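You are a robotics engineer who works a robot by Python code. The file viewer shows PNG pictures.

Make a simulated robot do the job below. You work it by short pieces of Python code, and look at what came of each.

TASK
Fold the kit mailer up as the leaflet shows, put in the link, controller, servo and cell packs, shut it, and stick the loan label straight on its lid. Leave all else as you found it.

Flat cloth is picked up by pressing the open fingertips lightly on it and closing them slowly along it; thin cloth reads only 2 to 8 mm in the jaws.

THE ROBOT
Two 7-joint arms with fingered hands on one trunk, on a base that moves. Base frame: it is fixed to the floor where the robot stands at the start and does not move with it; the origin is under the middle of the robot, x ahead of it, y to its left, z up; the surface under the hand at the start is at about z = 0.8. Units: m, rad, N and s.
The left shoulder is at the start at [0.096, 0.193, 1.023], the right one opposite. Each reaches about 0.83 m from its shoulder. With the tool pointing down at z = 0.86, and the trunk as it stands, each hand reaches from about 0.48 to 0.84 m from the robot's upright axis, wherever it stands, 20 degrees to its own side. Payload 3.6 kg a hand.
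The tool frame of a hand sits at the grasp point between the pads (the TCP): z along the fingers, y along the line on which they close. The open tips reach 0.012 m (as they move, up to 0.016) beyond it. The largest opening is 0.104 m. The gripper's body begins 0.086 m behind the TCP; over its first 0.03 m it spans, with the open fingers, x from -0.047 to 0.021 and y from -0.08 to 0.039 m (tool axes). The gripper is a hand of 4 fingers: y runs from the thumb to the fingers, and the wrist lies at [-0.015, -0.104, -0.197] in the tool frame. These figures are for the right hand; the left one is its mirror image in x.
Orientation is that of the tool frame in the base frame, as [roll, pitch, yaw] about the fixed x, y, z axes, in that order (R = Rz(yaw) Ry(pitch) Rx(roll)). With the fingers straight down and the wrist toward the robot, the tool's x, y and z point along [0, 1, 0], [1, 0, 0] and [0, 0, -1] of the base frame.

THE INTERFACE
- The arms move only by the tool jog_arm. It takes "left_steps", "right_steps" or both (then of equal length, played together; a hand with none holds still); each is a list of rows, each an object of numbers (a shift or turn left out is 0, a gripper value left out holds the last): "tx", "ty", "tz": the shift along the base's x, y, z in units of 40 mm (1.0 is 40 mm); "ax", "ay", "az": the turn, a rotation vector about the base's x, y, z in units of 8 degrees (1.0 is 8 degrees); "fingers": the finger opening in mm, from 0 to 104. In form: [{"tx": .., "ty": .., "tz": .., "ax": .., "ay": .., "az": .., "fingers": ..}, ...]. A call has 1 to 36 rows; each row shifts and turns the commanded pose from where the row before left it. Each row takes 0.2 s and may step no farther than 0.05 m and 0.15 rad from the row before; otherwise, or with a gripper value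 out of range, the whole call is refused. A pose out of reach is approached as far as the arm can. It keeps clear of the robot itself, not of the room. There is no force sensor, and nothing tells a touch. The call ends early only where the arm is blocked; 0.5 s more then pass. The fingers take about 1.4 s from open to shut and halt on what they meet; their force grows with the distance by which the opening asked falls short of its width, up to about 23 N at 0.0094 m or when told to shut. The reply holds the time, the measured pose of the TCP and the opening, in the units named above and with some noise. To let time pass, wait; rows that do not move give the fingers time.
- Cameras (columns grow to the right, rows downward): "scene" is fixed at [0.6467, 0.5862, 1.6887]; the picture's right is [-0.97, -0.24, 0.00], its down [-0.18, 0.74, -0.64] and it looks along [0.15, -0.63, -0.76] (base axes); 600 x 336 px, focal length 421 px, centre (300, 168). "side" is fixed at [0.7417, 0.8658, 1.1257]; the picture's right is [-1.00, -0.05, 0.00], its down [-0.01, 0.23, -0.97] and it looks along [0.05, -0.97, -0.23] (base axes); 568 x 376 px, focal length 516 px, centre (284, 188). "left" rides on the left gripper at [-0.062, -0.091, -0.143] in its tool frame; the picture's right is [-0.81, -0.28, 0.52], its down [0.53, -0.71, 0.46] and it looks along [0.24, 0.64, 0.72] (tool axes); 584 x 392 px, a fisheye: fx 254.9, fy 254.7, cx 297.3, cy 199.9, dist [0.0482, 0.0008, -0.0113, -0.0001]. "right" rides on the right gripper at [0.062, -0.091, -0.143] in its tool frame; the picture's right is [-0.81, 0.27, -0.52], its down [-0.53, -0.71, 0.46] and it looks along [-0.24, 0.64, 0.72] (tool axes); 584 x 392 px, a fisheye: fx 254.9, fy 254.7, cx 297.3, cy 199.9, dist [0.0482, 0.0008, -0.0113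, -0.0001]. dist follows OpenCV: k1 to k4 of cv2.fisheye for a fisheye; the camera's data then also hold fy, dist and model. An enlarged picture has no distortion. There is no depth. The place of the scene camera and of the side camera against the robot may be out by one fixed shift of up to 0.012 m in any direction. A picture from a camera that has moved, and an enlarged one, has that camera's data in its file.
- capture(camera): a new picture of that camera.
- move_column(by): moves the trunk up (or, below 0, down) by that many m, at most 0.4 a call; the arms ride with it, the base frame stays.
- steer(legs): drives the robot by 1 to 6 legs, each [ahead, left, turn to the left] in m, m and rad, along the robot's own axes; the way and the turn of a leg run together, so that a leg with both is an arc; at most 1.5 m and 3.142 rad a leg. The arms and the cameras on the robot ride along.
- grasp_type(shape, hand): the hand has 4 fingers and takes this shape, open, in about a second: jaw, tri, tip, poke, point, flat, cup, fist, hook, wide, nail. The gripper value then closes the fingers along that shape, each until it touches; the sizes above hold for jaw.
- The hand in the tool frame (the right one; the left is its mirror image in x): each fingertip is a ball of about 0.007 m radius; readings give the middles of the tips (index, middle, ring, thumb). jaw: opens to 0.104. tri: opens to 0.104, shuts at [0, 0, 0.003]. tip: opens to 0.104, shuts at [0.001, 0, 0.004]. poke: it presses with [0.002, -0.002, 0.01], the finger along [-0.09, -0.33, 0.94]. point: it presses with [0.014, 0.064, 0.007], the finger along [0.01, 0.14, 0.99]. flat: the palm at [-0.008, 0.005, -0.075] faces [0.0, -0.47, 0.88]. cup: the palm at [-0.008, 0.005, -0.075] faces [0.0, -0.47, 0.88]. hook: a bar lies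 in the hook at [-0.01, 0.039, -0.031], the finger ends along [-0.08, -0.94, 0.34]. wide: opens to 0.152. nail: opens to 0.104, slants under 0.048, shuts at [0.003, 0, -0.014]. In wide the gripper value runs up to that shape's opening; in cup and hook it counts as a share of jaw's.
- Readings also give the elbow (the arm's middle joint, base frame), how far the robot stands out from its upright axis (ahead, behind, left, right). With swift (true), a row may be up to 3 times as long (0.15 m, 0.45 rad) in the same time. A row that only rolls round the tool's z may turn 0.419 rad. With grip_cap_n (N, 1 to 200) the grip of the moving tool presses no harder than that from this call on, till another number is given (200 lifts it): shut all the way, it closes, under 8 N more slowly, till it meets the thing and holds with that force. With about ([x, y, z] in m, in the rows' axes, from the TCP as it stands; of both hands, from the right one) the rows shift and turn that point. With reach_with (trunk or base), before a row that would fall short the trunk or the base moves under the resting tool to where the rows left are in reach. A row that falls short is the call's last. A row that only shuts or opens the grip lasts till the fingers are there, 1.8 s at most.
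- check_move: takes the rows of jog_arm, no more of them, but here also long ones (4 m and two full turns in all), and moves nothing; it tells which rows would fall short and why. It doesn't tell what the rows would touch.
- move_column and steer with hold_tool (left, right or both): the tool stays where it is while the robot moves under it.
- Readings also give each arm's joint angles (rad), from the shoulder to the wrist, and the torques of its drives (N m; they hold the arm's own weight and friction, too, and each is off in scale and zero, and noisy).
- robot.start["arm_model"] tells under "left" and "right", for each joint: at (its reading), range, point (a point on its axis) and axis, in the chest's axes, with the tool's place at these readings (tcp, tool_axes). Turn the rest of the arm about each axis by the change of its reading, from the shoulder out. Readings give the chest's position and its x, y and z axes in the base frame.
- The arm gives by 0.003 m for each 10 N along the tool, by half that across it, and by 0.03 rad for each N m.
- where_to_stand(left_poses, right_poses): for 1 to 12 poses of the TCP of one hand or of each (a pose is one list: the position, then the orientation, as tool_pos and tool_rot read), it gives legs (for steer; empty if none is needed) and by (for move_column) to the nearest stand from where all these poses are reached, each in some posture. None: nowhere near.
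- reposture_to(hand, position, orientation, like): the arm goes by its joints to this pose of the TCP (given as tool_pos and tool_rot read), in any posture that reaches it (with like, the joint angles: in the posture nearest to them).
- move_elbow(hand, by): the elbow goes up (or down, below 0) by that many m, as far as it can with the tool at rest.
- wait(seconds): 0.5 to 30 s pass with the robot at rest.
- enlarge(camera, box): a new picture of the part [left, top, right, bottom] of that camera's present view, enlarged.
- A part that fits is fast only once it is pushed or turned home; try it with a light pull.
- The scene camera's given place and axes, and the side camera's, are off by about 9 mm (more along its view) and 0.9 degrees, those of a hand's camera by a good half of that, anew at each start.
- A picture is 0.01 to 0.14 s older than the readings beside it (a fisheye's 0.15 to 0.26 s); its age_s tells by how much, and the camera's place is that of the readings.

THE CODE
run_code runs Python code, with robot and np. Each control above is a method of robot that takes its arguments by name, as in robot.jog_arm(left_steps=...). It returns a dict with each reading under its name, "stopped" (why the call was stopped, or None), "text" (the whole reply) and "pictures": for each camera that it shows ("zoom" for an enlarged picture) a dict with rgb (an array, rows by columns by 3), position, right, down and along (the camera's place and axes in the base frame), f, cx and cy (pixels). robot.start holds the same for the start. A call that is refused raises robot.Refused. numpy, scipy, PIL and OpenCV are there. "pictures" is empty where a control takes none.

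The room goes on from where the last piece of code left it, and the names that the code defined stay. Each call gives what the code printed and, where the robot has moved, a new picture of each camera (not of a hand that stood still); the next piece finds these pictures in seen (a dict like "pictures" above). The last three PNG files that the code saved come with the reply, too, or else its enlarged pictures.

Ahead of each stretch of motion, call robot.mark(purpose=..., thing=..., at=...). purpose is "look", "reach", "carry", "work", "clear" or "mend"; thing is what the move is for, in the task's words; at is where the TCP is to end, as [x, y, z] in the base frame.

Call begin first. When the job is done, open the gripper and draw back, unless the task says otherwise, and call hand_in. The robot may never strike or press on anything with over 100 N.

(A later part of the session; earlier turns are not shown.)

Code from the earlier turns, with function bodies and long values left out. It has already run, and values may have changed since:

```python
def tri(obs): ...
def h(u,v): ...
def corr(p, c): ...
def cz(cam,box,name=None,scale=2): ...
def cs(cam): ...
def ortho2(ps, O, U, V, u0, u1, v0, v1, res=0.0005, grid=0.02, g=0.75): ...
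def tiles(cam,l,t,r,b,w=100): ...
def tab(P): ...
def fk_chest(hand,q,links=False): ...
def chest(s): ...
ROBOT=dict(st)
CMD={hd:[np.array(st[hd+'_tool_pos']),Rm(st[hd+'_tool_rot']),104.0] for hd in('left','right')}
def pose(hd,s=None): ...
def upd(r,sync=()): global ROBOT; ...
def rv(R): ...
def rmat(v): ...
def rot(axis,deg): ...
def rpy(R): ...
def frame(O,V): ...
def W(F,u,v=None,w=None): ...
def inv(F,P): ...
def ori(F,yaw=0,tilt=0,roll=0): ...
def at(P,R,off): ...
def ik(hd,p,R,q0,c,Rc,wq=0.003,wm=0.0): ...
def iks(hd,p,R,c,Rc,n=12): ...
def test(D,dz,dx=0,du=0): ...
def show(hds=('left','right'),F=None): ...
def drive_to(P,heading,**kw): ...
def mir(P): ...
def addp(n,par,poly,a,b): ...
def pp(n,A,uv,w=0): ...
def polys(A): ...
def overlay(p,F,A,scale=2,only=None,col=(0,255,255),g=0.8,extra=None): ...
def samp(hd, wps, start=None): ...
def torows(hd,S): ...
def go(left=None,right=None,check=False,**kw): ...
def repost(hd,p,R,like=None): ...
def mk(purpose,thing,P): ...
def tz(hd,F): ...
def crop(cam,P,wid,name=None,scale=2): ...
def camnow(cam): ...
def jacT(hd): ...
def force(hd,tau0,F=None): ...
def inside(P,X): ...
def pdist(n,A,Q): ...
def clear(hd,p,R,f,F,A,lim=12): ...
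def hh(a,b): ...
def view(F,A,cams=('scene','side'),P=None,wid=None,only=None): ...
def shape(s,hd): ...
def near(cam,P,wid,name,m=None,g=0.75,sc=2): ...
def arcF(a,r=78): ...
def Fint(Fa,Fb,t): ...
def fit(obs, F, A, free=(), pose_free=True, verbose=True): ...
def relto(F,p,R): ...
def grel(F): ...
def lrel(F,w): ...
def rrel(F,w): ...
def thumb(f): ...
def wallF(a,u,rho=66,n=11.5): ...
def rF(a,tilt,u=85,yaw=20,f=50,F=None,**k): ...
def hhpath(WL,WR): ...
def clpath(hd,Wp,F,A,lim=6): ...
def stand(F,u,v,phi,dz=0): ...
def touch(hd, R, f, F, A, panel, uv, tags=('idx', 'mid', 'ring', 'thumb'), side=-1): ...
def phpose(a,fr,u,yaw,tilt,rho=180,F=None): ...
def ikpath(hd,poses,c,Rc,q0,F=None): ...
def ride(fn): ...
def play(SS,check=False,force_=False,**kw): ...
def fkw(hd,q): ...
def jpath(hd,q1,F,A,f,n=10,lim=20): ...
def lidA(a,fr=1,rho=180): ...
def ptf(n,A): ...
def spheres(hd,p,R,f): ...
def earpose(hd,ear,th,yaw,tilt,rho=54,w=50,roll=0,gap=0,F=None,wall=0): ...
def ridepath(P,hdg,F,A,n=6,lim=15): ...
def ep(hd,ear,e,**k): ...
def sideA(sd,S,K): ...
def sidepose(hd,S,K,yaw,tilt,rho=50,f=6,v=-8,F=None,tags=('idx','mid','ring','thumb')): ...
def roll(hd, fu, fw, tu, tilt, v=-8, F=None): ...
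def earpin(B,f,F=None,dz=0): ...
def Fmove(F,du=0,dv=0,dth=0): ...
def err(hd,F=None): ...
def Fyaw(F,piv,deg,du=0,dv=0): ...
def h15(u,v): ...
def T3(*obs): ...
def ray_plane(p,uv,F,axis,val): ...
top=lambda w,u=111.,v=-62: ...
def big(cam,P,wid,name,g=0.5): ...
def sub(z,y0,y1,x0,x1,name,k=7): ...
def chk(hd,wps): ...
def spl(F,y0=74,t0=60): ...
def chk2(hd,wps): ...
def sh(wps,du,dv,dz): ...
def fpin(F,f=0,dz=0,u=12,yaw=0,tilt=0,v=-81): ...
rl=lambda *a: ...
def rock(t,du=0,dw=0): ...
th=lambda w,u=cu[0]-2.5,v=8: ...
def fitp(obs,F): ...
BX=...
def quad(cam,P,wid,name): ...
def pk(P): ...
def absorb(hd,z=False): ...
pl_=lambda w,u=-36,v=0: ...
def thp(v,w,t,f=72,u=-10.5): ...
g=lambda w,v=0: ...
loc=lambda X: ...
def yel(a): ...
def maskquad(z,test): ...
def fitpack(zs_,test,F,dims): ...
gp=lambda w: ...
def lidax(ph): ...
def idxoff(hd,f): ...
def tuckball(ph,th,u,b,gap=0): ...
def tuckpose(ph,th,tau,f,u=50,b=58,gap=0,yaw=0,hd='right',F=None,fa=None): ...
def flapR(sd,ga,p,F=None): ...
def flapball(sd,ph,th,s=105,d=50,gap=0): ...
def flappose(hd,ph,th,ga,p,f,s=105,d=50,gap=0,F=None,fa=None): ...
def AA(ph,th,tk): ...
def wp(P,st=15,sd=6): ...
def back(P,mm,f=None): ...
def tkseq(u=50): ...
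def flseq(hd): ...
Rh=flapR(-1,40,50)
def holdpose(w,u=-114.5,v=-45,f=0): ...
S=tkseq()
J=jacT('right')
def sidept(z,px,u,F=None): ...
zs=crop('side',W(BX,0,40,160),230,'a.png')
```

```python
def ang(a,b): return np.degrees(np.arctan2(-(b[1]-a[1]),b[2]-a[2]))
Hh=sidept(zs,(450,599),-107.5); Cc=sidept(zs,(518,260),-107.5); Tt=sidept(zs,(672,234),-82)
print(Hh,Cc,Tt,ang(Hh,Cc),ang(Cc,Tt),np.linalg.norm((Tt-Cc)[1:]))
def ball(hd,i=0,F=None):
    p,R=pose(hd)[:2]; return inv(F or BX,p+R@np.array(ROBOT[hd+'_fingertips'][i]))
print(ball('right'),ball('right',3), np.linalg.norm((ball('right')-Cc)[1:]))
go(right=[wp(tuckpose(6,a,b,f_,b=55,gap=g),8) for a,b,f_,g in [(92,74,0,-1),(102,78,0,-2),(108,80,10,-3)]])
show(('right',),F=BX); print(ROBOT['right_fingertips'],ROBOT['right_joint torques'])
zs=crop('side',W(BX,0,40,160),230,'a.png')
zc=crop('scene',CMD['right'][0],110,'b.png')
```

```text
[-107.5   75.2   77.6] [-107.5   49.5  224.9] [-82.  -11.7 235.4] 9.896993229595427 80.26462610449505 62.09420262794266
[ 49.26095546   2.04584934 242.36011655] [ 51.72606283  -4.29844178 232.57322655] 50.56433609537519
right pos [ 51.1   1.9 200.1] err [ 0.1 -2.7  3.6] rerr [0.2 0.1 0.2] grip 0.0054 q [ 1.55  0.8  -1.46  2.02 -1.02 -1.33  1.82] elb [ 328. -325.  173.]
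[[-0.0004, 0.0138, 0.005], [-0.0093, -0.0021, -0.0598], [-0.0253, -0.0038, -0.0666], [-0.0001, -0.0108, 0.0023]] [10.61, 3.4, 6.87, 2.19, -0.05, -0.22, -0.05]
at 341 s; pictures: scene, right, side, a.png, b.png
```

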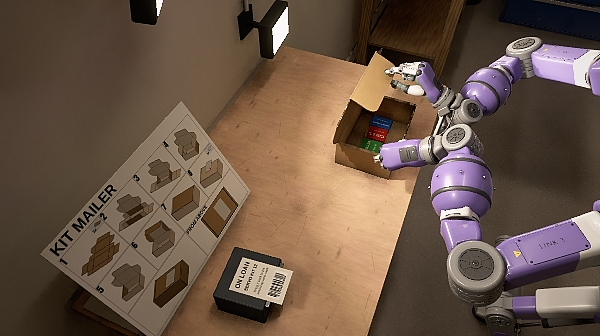

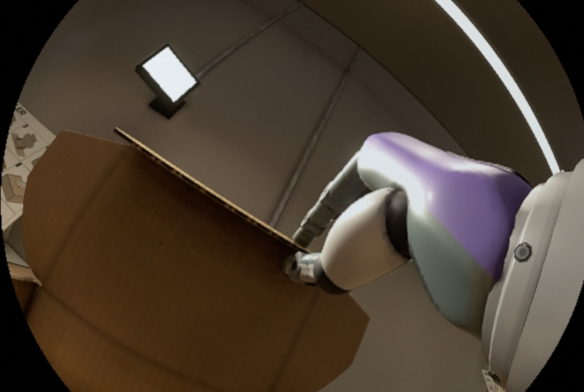

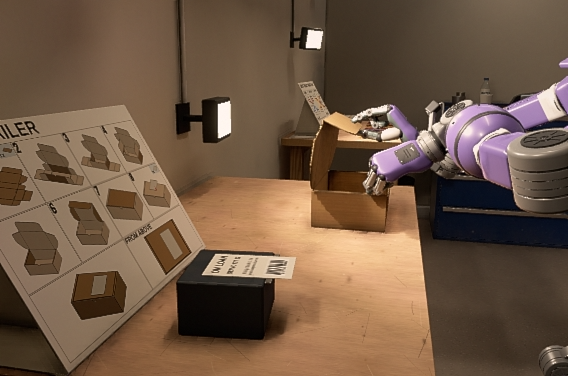

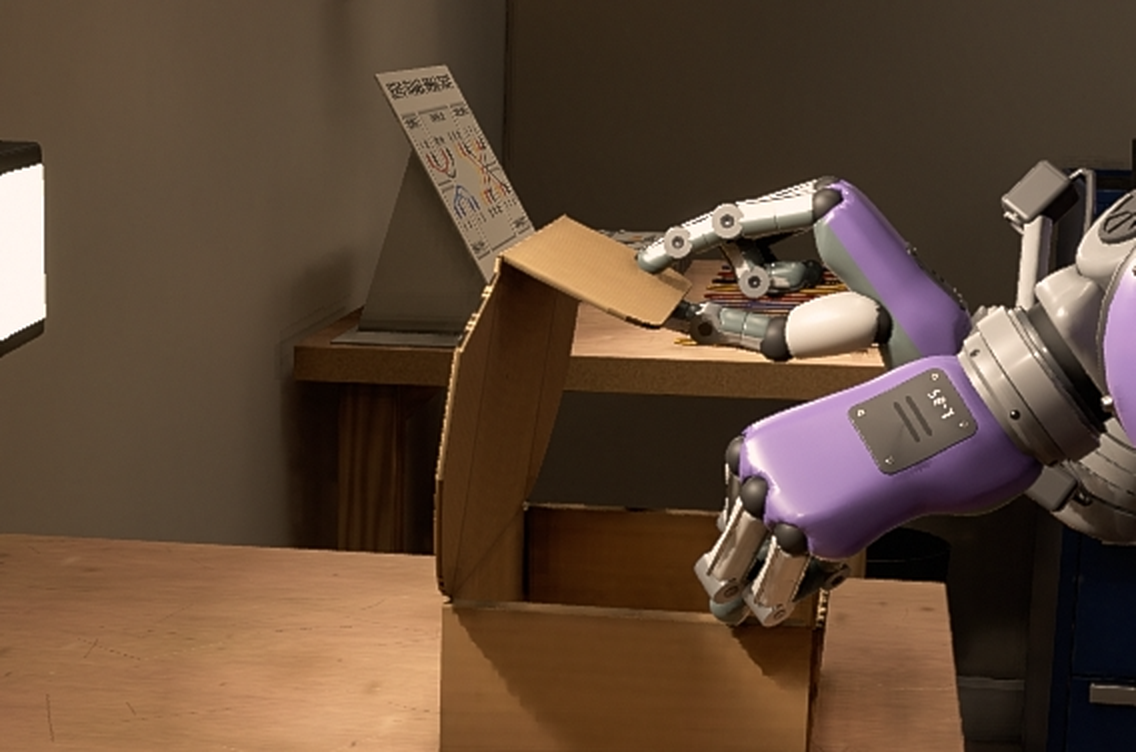

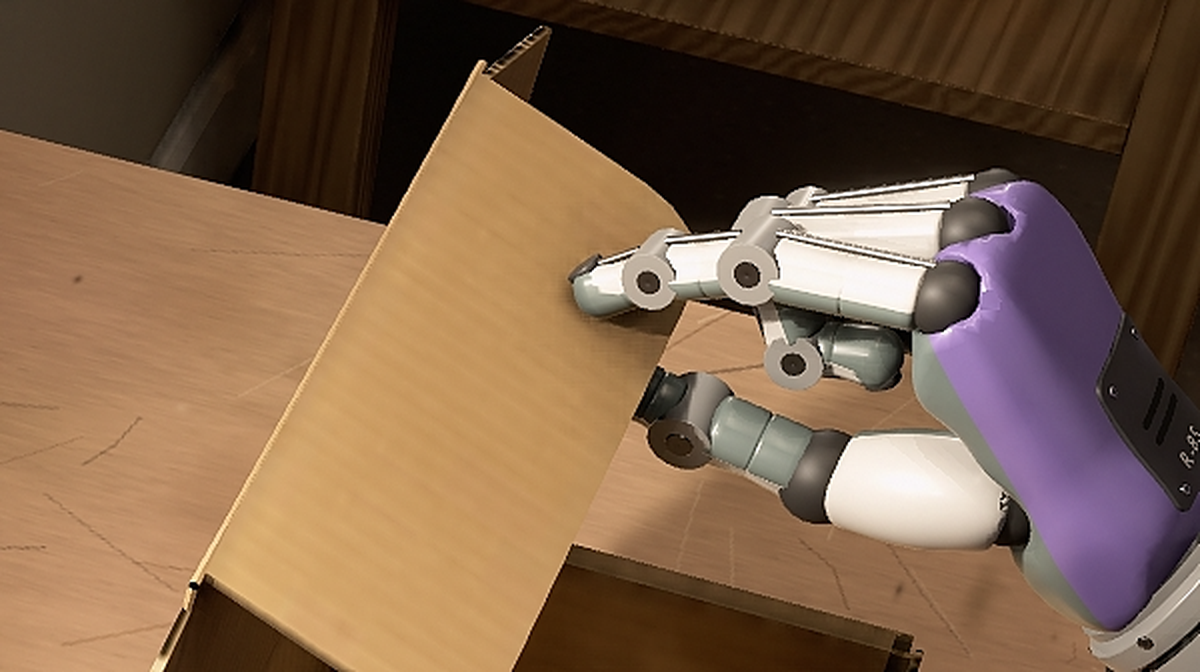

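```python
Cc=sidept(zs,(501,258),-107.5); Tt=sidept(zs,(659,325),-82); print(ang(Hh,Cc),ang(Cc,Tt))
rel=[tuckpose(5,88,74,16,b=54),tuckpose(2,70,68,24,b=55),tuckpose(-1,52,62,30,b=58,gap=3)]
rel.append(back(rel[-1],36))
SR_=flseq('right'); SL_=flseq('left')
WR=[wp(s_,12) for s_ in rel]+[(W(BX,150,-20,265),flapR(1,50,25),30,40,8),(W(BX,208,25,215),SR_[0][1],30,40,8),wp(SR_[0],30)]
WL=[(holdpose(92)[0],Rh,0,1.5,6),(holdpose(110)[0],Rh,0,9,6),(W(BX,-135,-40,145),Rh,34,12,6),(W(BX,-205,15,185),SL_[0][1],30,25,8),wp(SL_[0],25)]
A0=AA(-1,2,56)
clpath('right',WR[3:],BX,A0,8); clpath('left',WL[2:],BX,A0,8)
print(chk2('right',WR+[wp(s_) for s_ in SR_[1:]])); print(chk2('left',WL+[wp(s_) for s_ in SL_[1:]]))
```

```text
7.129784242667365 113.9872102931274
  right 3 idx-tuck:7
  right 4 idx-tuck:2
  right 5 idx-tuck:6
52 every row is in reach
44 every row is in reach
at 341 s; pictures: scene, side
```

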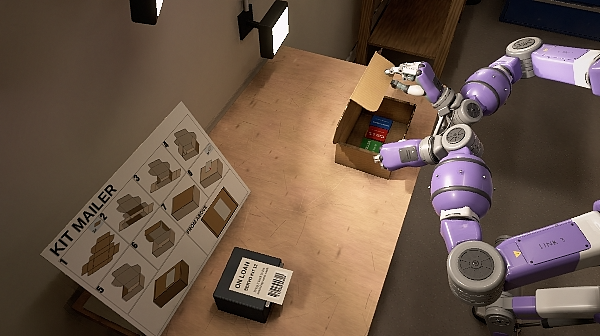

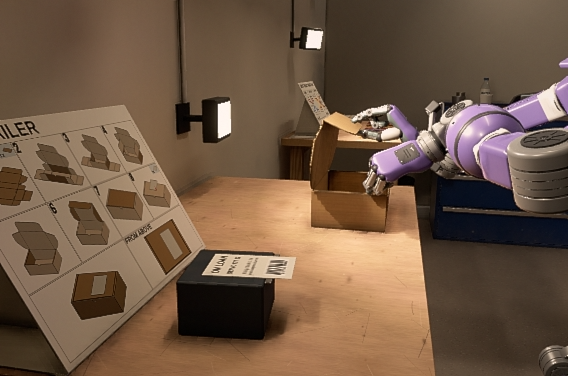

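```python
mk('clear','tuck flap',rel[-1][0])
go(right=WR[:4],left=[(holdpose(92)[0],Rh,0,2,6),(holdpose(112)[0],Rh,0,7,6),(holdpose(124)[0],Rh,30,4,6)])
mk('reach','dust flaps',SR_[1][0])
go(right=WR[4:],left=WL[2:])
show(F=BX); print(ROBOT['left_fingertips'],ROBOT['right_fingertips'])
zd=crop('side',W(BX,0,40,160),230,'a.png')
zs=crop('scene',W(BX,0,60,170),220,'b.png')
```

```text
left pos [-204.5   71.5  196.8] err [-1.7  1.9  0.1] rerr [-0.2 -0.   0.1] grip 0.0285 q [ 1.47  0.76 -0.71  1.48  1.62 -0.55  0.87] elb [-462. -340.  164.]
right pos [204.4  70.7 195.5] err [ 1.6  1.1 -1.2] rerr [ 0.1 -0.  -0.1] grip 0.0292 q [ 1.48  0.98 -0.71  1.25  2.21 -0.69  0.34] elb [ 374. -362.  202.]
[[0.0002, 0.0233, 0.0042], [0.0089, -0.0035, -0.0474], [0.0249, -0.007, -0.0547], [-0.0003, -0.0225, 0.0035]] [[0.0001, 0.0216, 0.0035], [-0.0073, -0.0023, -0.0468], [-0.0253, -0.0067, -0.0554], [-0.0002, -0.0225, 0.0031]]
at 349 s; pictures: scene, right, left, side, a.png, b.png
```

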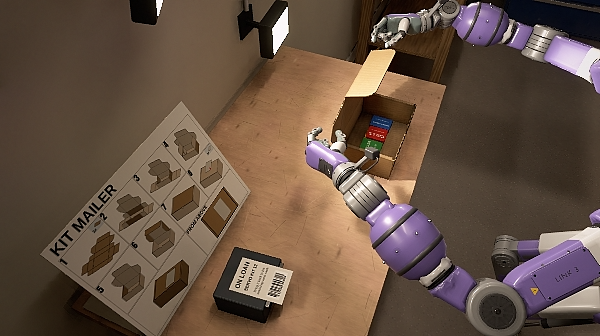

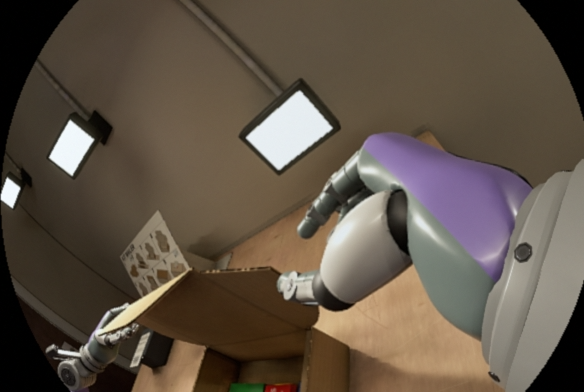

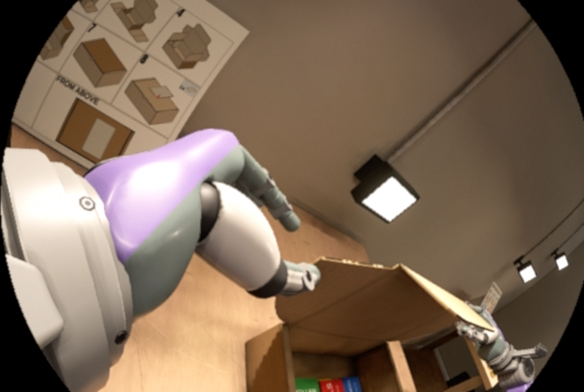

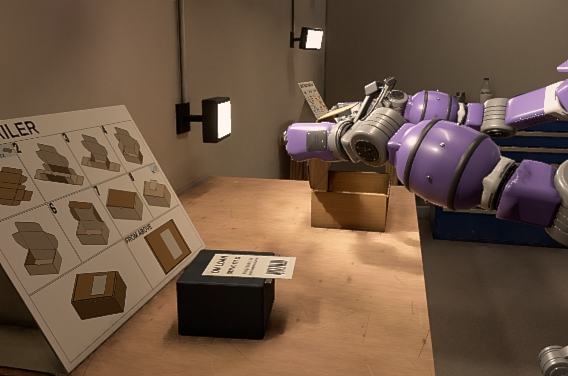

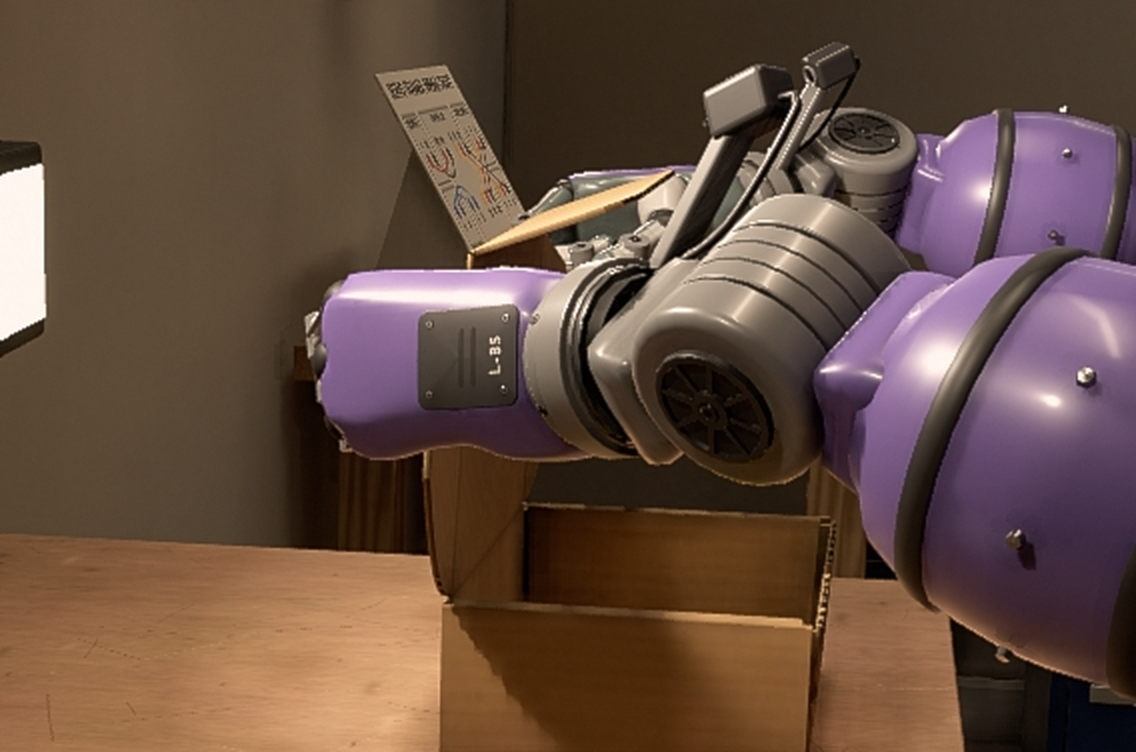

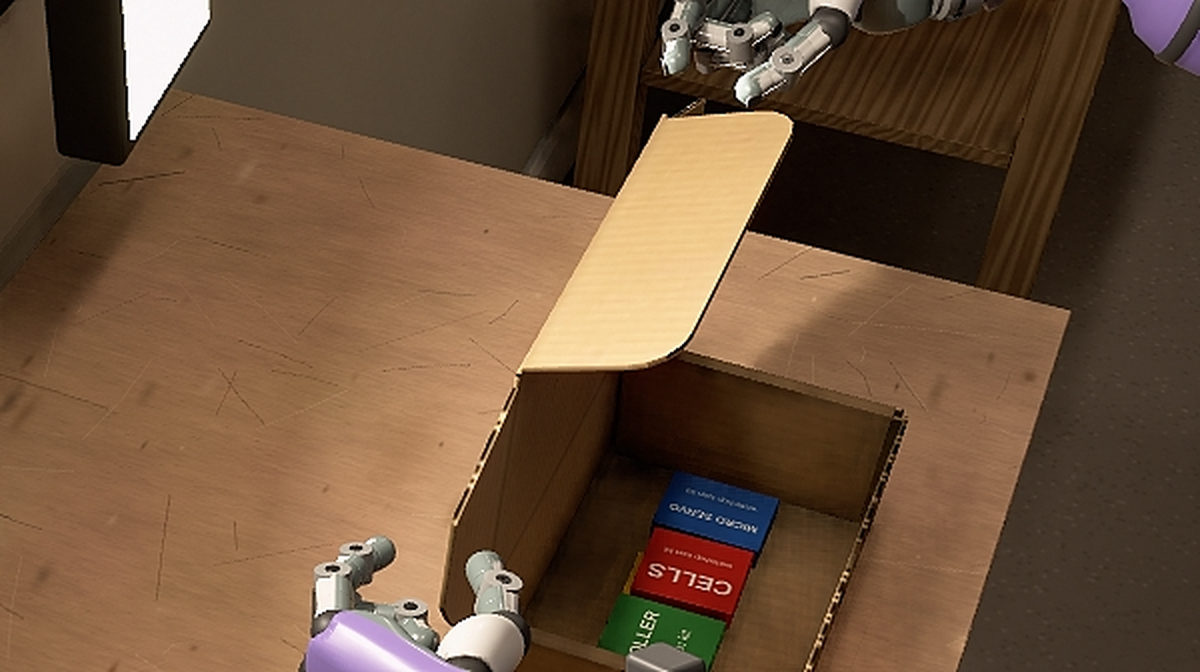

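```python
zl=near('left',W(BX,-150,72,195),170,'a.png')
zr=near('right',W(BX,150,72,195),170,'b.png')
zs2=crop('scene',W(BX,0,60,185),150,'c.png')
print(zl['rgb'].shape,zr['rgb'].shape)
```

```text
(584, 584, 3) (584, 584, 3)
at 349 s; pictures: a.png, b.png, c.png
```

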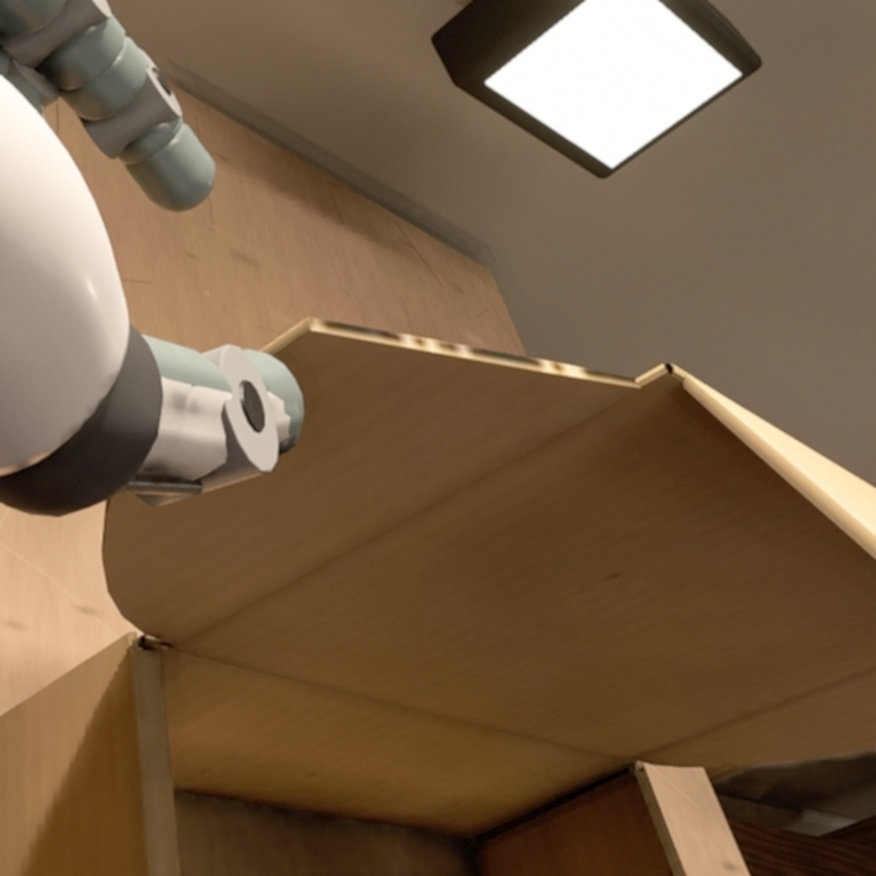

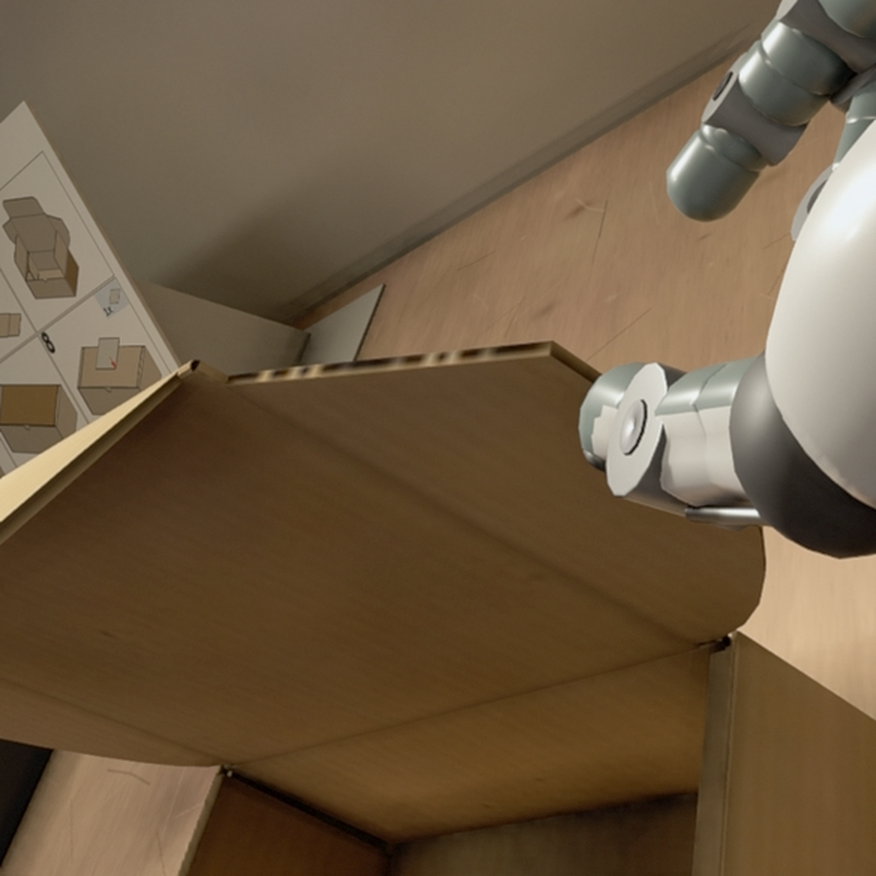

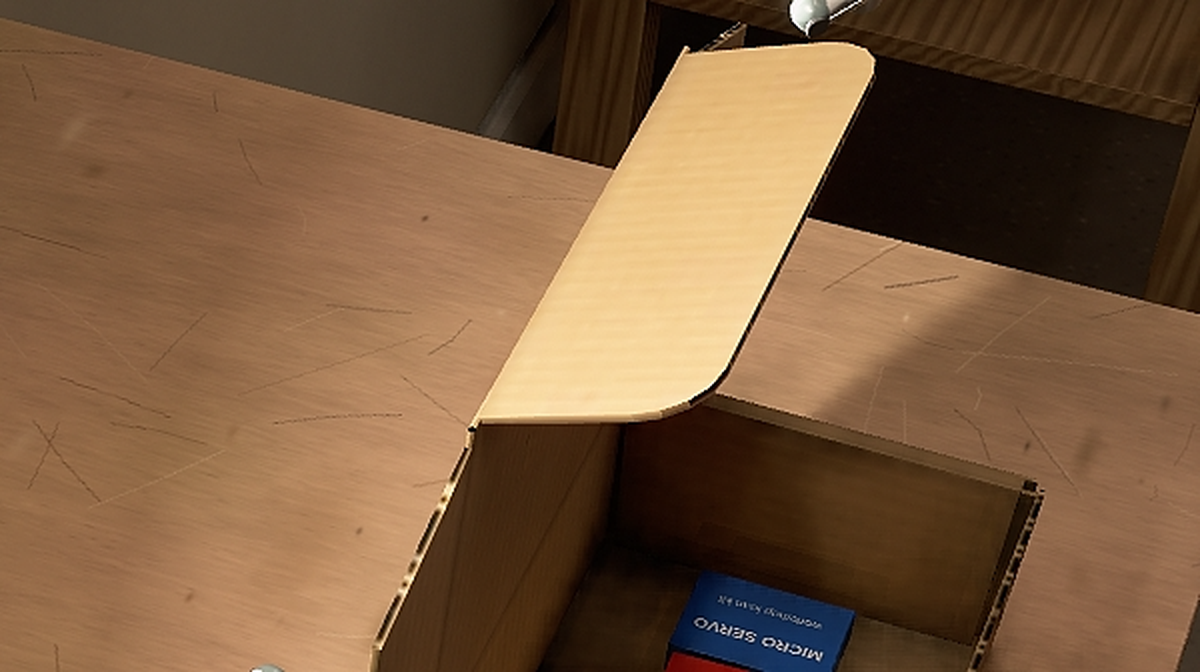

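```python
def TT(nm,*obs):
    P,e=tri(list(obs)); print(nm,inv(BX,P).round(1),np.round(np.array(e)*1000,1)); return inv(BX,P)
TT('dL top',(zl,h15(312,323)),(zs2,h(376,647)))
TT('dR top',(zr,h15(552,348)),(zs2,h(743,25)))
TT('crease L',(zl,h15(669,369)),(zs2,h(473,428)),(zd,h(471,254)))
TT('crease R',(zr,h15(194,365)),(zs2,h(687,50)))
TT('hinge L',(zl,h15(168,647)),(zr,h15(236,768)))
TT('hinge R',(zl,h15(625,758)),(zr,h15(700,647)))
TT('SL back top outer',(zl,h15(131,632)),(zd,h(442,603)))
TT('SR back top outer',(zr,h15(737,631)),(zl,h15(703,767)))
```

```text
dL top [-178.4   70.7  198.8] [0.4 0.4]
dR top [172.1  67.5 197.3] [0.4 0.4]
crease L [-107.7   69.5  227.7] [1.  0.4 0.8]
crease R [102.9  70.4 229.1] [0.4 0.4]
hinge L [-110.    73.5   81.7] [1.3 1.3]
hinge R [104.3  76.3  81.3] [0.9 0.9]
SL back top outer [-119.2   77.2   78.7] [0.7 0.7]
SR back top outer [128.7  70.9  95.9] [1.7 1.7]
at 349 s; pictures: none, as the robot has not moved
```

```python
HG=np.array([-2.5,76,79.])
absorb('left',z=True); absorb('right',z=True)
def fp(hd,ph,th,ga,f,lead=0,s=106,d=51,p=14,st=8,dw=0):
    sd=1 if hd=='right' else -1
    P=flappose(hd,ph,th,ga,p,f,s=s,d=d)
    return (P[0]-BX['M']@np.array([sd*lead,0,-dw])/1000,P[1],P[2],st,6)
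G={}
for hd,t0 in (('left',0.5),('right',3.6)):
    g=fp(hd,2.3,t0,12,0); G[hd]=[(g[0],g[1],30,16,6),(g[0],g[1],14,16,6)]
mk('reach','dust flaps',G['right'][0][0])
go(left=G['left'],right=G['right'])
show(F=BX)
FL=[(2,10,14,1),(1,22,20,2.5),(0,35,30,3.5),(0,48,42,3.5),(0,60,52,3.5)]
mk('work','dust flaps',fp('right',0,95,54,28)[0])
go(**{hd:[(None,None,0)]+[fp(hd,a,b,c,0,l) for a,b,c,l in FL] for hd in ('left','right')})
show(F=BX); print(ROBOT['left_fingertips'],ROBOT['right_fingertips']); print(ball('left'),ball('right'))
zl=near('left',W(BX,-125,45,150),200,'a.png')
zr=near('right',W(BX,125,45,150),200,'b.png')
zs2=crop('scene',W(BX,0,40,160),200,'c.png')
```

```text
left pos [-162.2   71.   186.1] err [1.2 0.4 0.9] rerr [-0.2 -0.   0.1] grip 0.0121 q [ 1.49  0.72 -0.8   1.52  1.45 -0.48  1.04] elb [-452. -330.  163.]
right pos [157.   64.8 185.2] err [-1.7 -3.1  0.1] rerr [-0.  0.  0.] grip 0.0123 q [ 1.46  0.98 -0.77  1.39  2.12 -0.55  0.46] elb [ 374. -359.  192.]
left pos [-137.5   28.4  186.4] err [-2.3  0.8  1.4] rerr [ 0.4 -0.3  0.7] grip 0.0 q [ 1.11  0.3  -0.56  2.04 -0.24 -1.19  2.11] elb [-339. -361.   50.]
right pos [132.2  25.8 187.3] err [ 2.1 -1.9  2.3] rerr [ 0.1 -0.1 -0. ] grip 0.0 q [ 0.98  0.68 -0.32  2.11  0.07 -1.01  2.12] elb [ 316. -404.   80.]
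[[-0.0017, 0.0046, 0.0041], [0.0091, -0.0029, -0.0584], [0.0251, -0.0045, -0.0657], [0.0003, -0.0066, 0.0017]] [[0.0015, 0.007, 0.0036], [-0.0081, -0.002, -0.0596], [-0.025, -0.0037, -0.0663], [0.0013, -0.0043, 0.0035]]
[-138.50708404   34.72118932  187.09234456] [135.38869512  33.11379203 187.90629083]
at 355 s; pictures: scene, right, left, side, a.png, b.png, c.png
```

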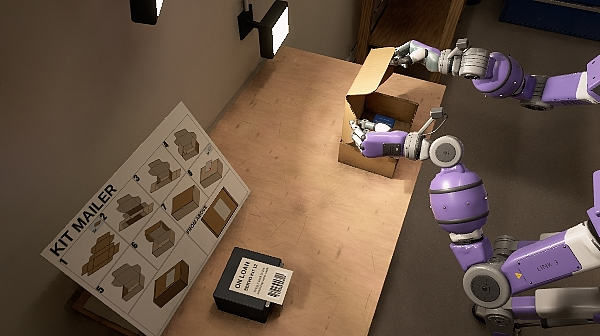

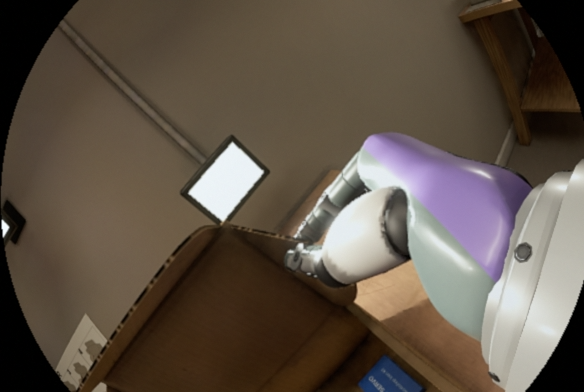

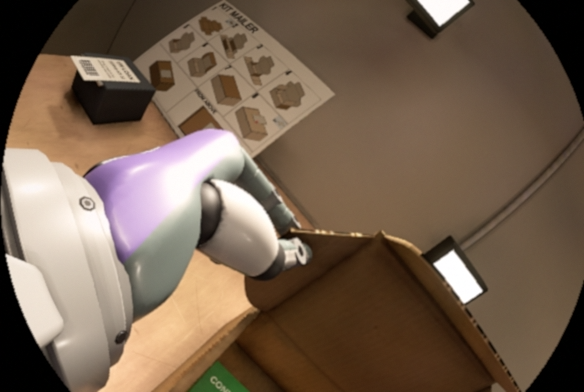

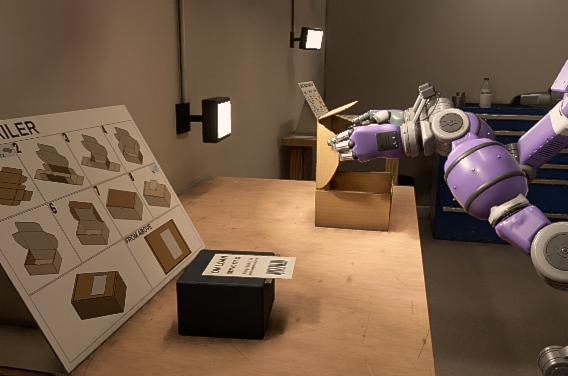

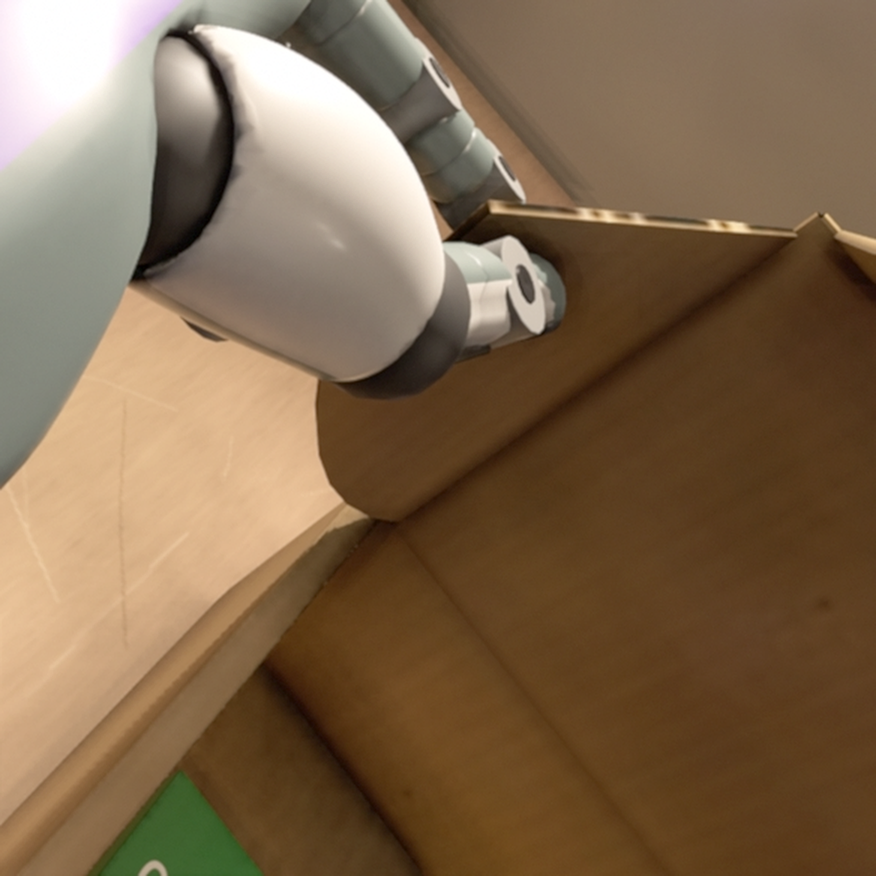

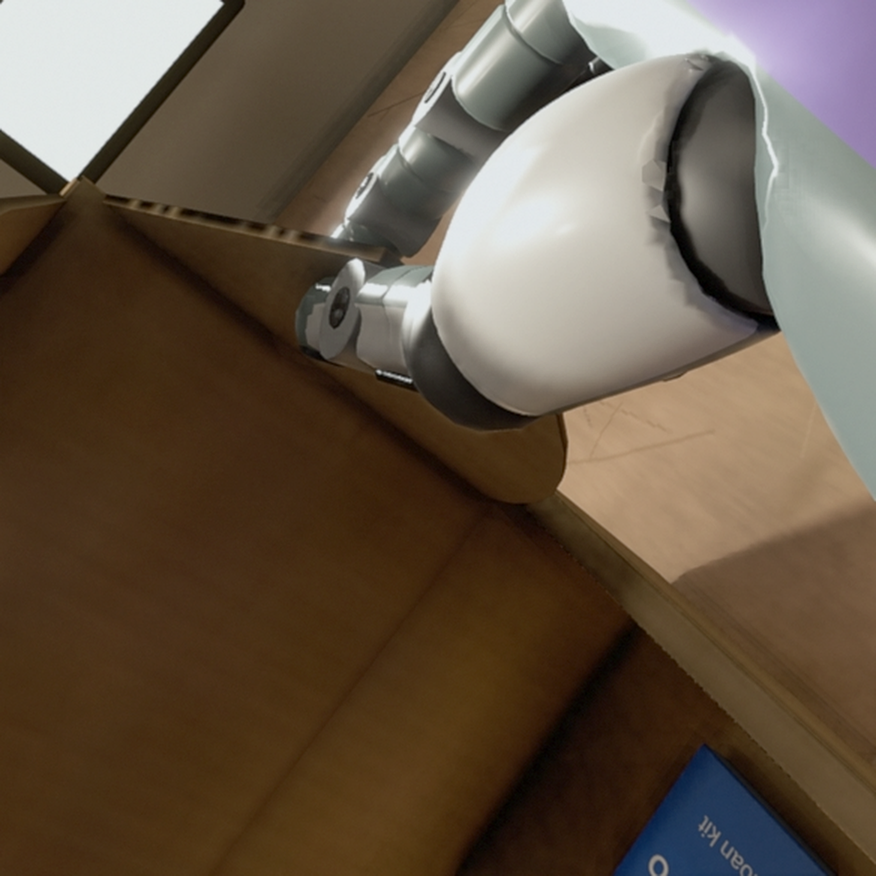

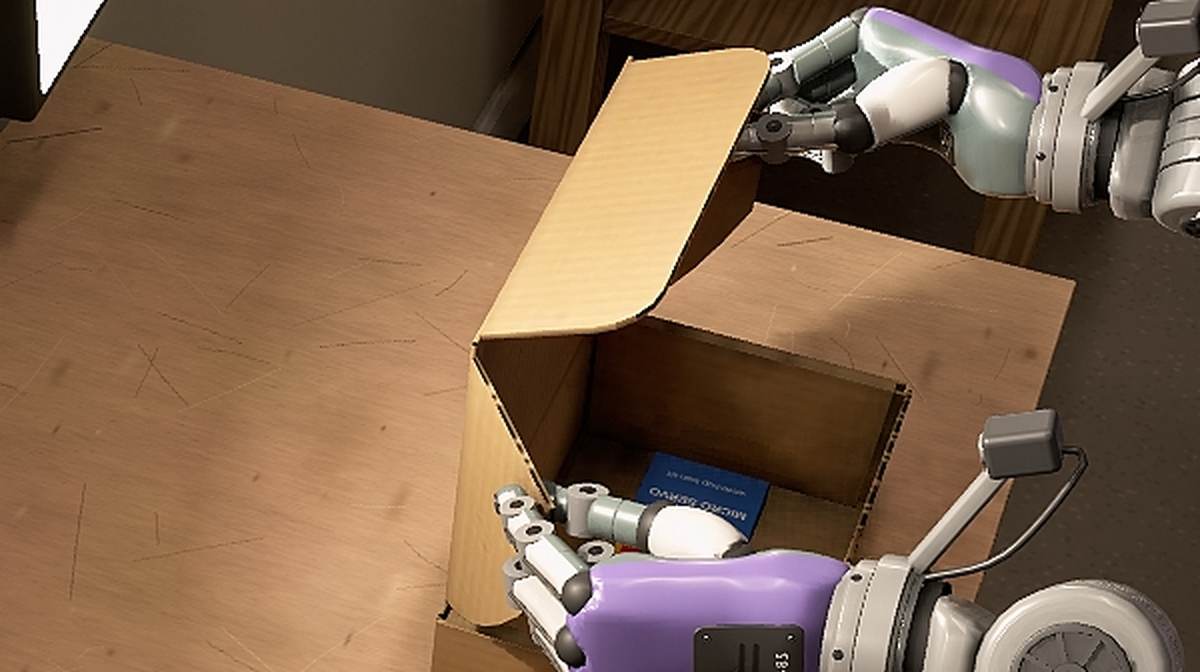

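```python
zd=crop('side',W(BX,-60,20,130),200,'a.png')
zs3=crop('scene',W(BX,0,0,100),200,'b.png')
```

```text
at 355 s; pictures: a.png, b.png
```

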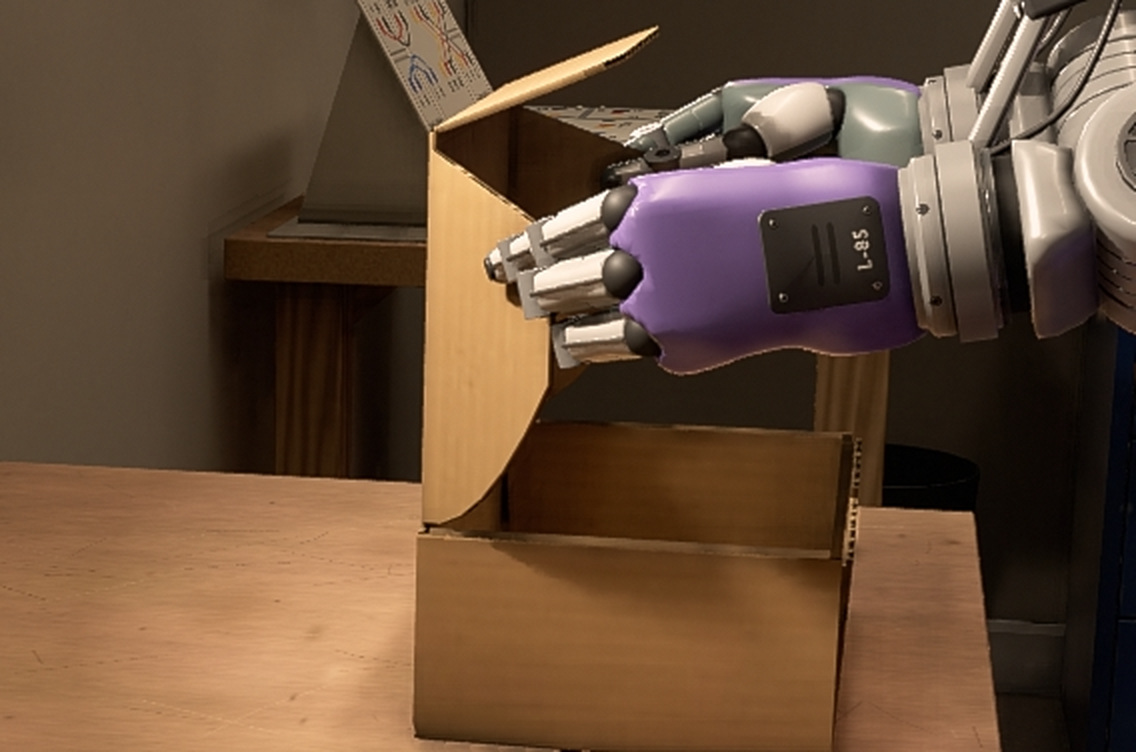

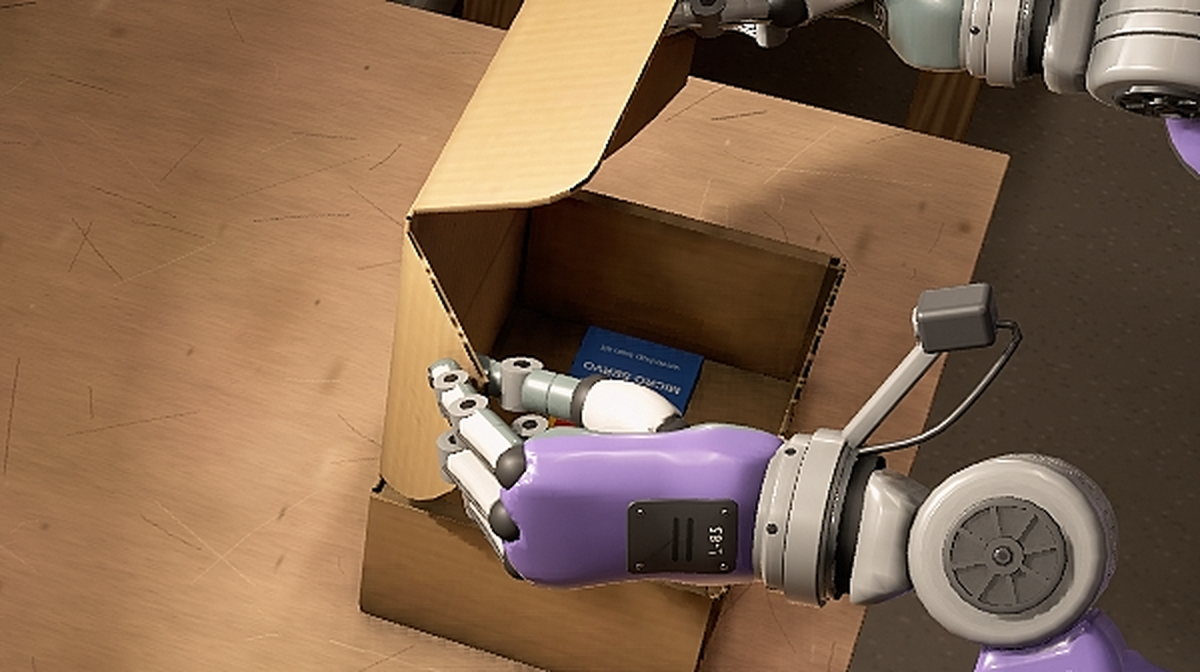

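```python
a=TT('crease L',(zd,h(434,129)),(zs3,h(410,217)),(zl,h15(821,215)))
b=TT('crease R',(zs2,h(629,60)),(zr,h15(82,180)))
c_=TT('dL top',(zs3,h(486,387)),(zl,h15(492,205)))
TT('SL back bottom',(zd,h(414,734)),(zs3,h(360,608)))
TT('SL back top',(zd,h(417,535)),(zs3,h(372,492)))
TT('F top right',(zd,h(860,440)),(zs3,h(844,264)))
TT('SR front top',(zd,h(851,434)),(zs3,h(833,259)))
TT('dR low',(zs2,h(752,208)),(zr,h15(561,415)))
print('dR top',ray_plane(zr,h15(381,252),BX,2,197))
print('SL front top',ray_plane(zd,h(841,560),BX,2,79.5))
```

```text
crease L [-102.4   68.2  228.9] [0.7 0.6 1.2]
crease R [109.8  72.5 228.3] [0.3 0.3]
dL top [-147.8   17.2  197.4] [2.4 2.4]
SL back bottom [-112.4   68.5   -0.4] [0.1 0.1]
SL back top [-111.8   69.1   77.3] [0.2 0.2]
F top right [126.4 -86.   75.8] [0.5 0.5]
SR front top [124.1 -81.2  78.8] [1.2 1.2]
dR low [138.3   9.  145.8] [0.3 0.3]
dR top [139.1  13.  197. ]
SL front top [-118.5  -87.    79.5]
at 355 s; pictures: none, as the robot has not moved
```

```python
BXold=BX
BX=Fmove(BX,6.6,-6.7,0.9)
print(ball('left'),ball('right'))
print(flapball(-1,0,49,107,48),flapball(1,0,66,107,46.2))
WL=[fp('left',1,b,c,f_,l,s=106,d=d_,st=6) for b,c,f_,l,d_ in [(58,54,0,3,48),(68,56,0,3,47.5),(78,56,6,3,46.5),(88,56,16,3.5,45.5)]]
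WR=[fp('right',1,b,c,f_,l,s=106,d=d_,st=6) for b,c,f_,l,d_ in [(68,54,0,2,46.2),(73,56,0,2,46),(80,56,6,3,45),(88,56,16,3.5,44.5)]]
for w_ in WL+WR: print(inv(BX,w_[0]).round(1))
print(inv(BX,CMD['left'][0]),inv(BX,CMD['right'][0]))
WL=[(a,b,c,20,6) for a,b,c,_,_ in WL]; WR=[(a,b,c,20,6) for a,b,c,_,_ in WR]
def dense(hd,wps,n=2):
    out=[];p0,R0,f0=CMD[hd]
    for w_ in wps:
        for k in range(1,n+1):
            t=k/n; out.append((p0+(w_[0]-p0)*t, rmat(rv(w_[1]@R0.T)*t)@R0, f0+(w_[2]-f0)*t, 45,8))
        p0,R0,f0=w_[:3]
    return out
go(left=dense('left',WL),right=dense('right',WR))
show(F=BX); print(ROBOT['left_fingertips'],ROBOT['right_fingertips']); print(ball('left'),ball('right'))
zl=near('left',W(BX,-110,45,140),200,'a.png')
zr=near('right',W(BX,110,45,140),200,'b.png')
zs2=crop('scene',W(BX,0,20,130),200,'c.png')
```

```text
[-144.43856677   43.69532231  187.09234456] [129.39817465  37.7859554  187.90629083]
[-147.71718743   45.18642714  186.        ] [131.32798294  37.14977716 186.        ]
[-135.2   29.6  184.3]
[-127.9   25.2  184.3]
[-118.8   21.4  184.2]
[-106.2   17.2  184.2]
[123.7  26.2 184.3]
[119.8  24.5 184.3]
[112.   22.3 184.2]
[101.2  18.2 184.2]
[-141.22534284   36.55222694  184.99739186] [124.10603514  32.38406858 184.99739186]
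left pos [-106.7   16.4  186.1] err [-0.5 -0.8  1.9] rerr [-0.1  0.1  0.4] grip 0.0249 q [ 1.13  0.2  -0.69  2.05 -0.44 -1.34  2.18] elb [-315. -341.   51.]
right pos [100.6  17.6 185.7] err [-0.6 -0.6  1.5] rerr [-0.  -0.1  0.2] grip 0.0214 q [ 0.97  0.58 -0.36  2.18 -0.07 -1.14  2.14] elb [ 277. -391.   63.]
[[-0.0003, 0.0188, 0.0035], [0.0093, -0.0048, -0.0503], [0.0247, -0.0069, -0.0577], [-0.0001, -0.0168, 0.0031]] [[0.0005, 0.0197, 0.0038], [-0.0081, -0.0045, -0.0517], [-0.025, -0.0066, -0.0574], [0.0, -0.0169, 0.0027]]
[-120.49028002   29.67617602  185.53858696] [114.74260984  31.81055427 185.30154569]
at 358 s; pictures: scene, right, left, side, a.png, b.png, c.png
```

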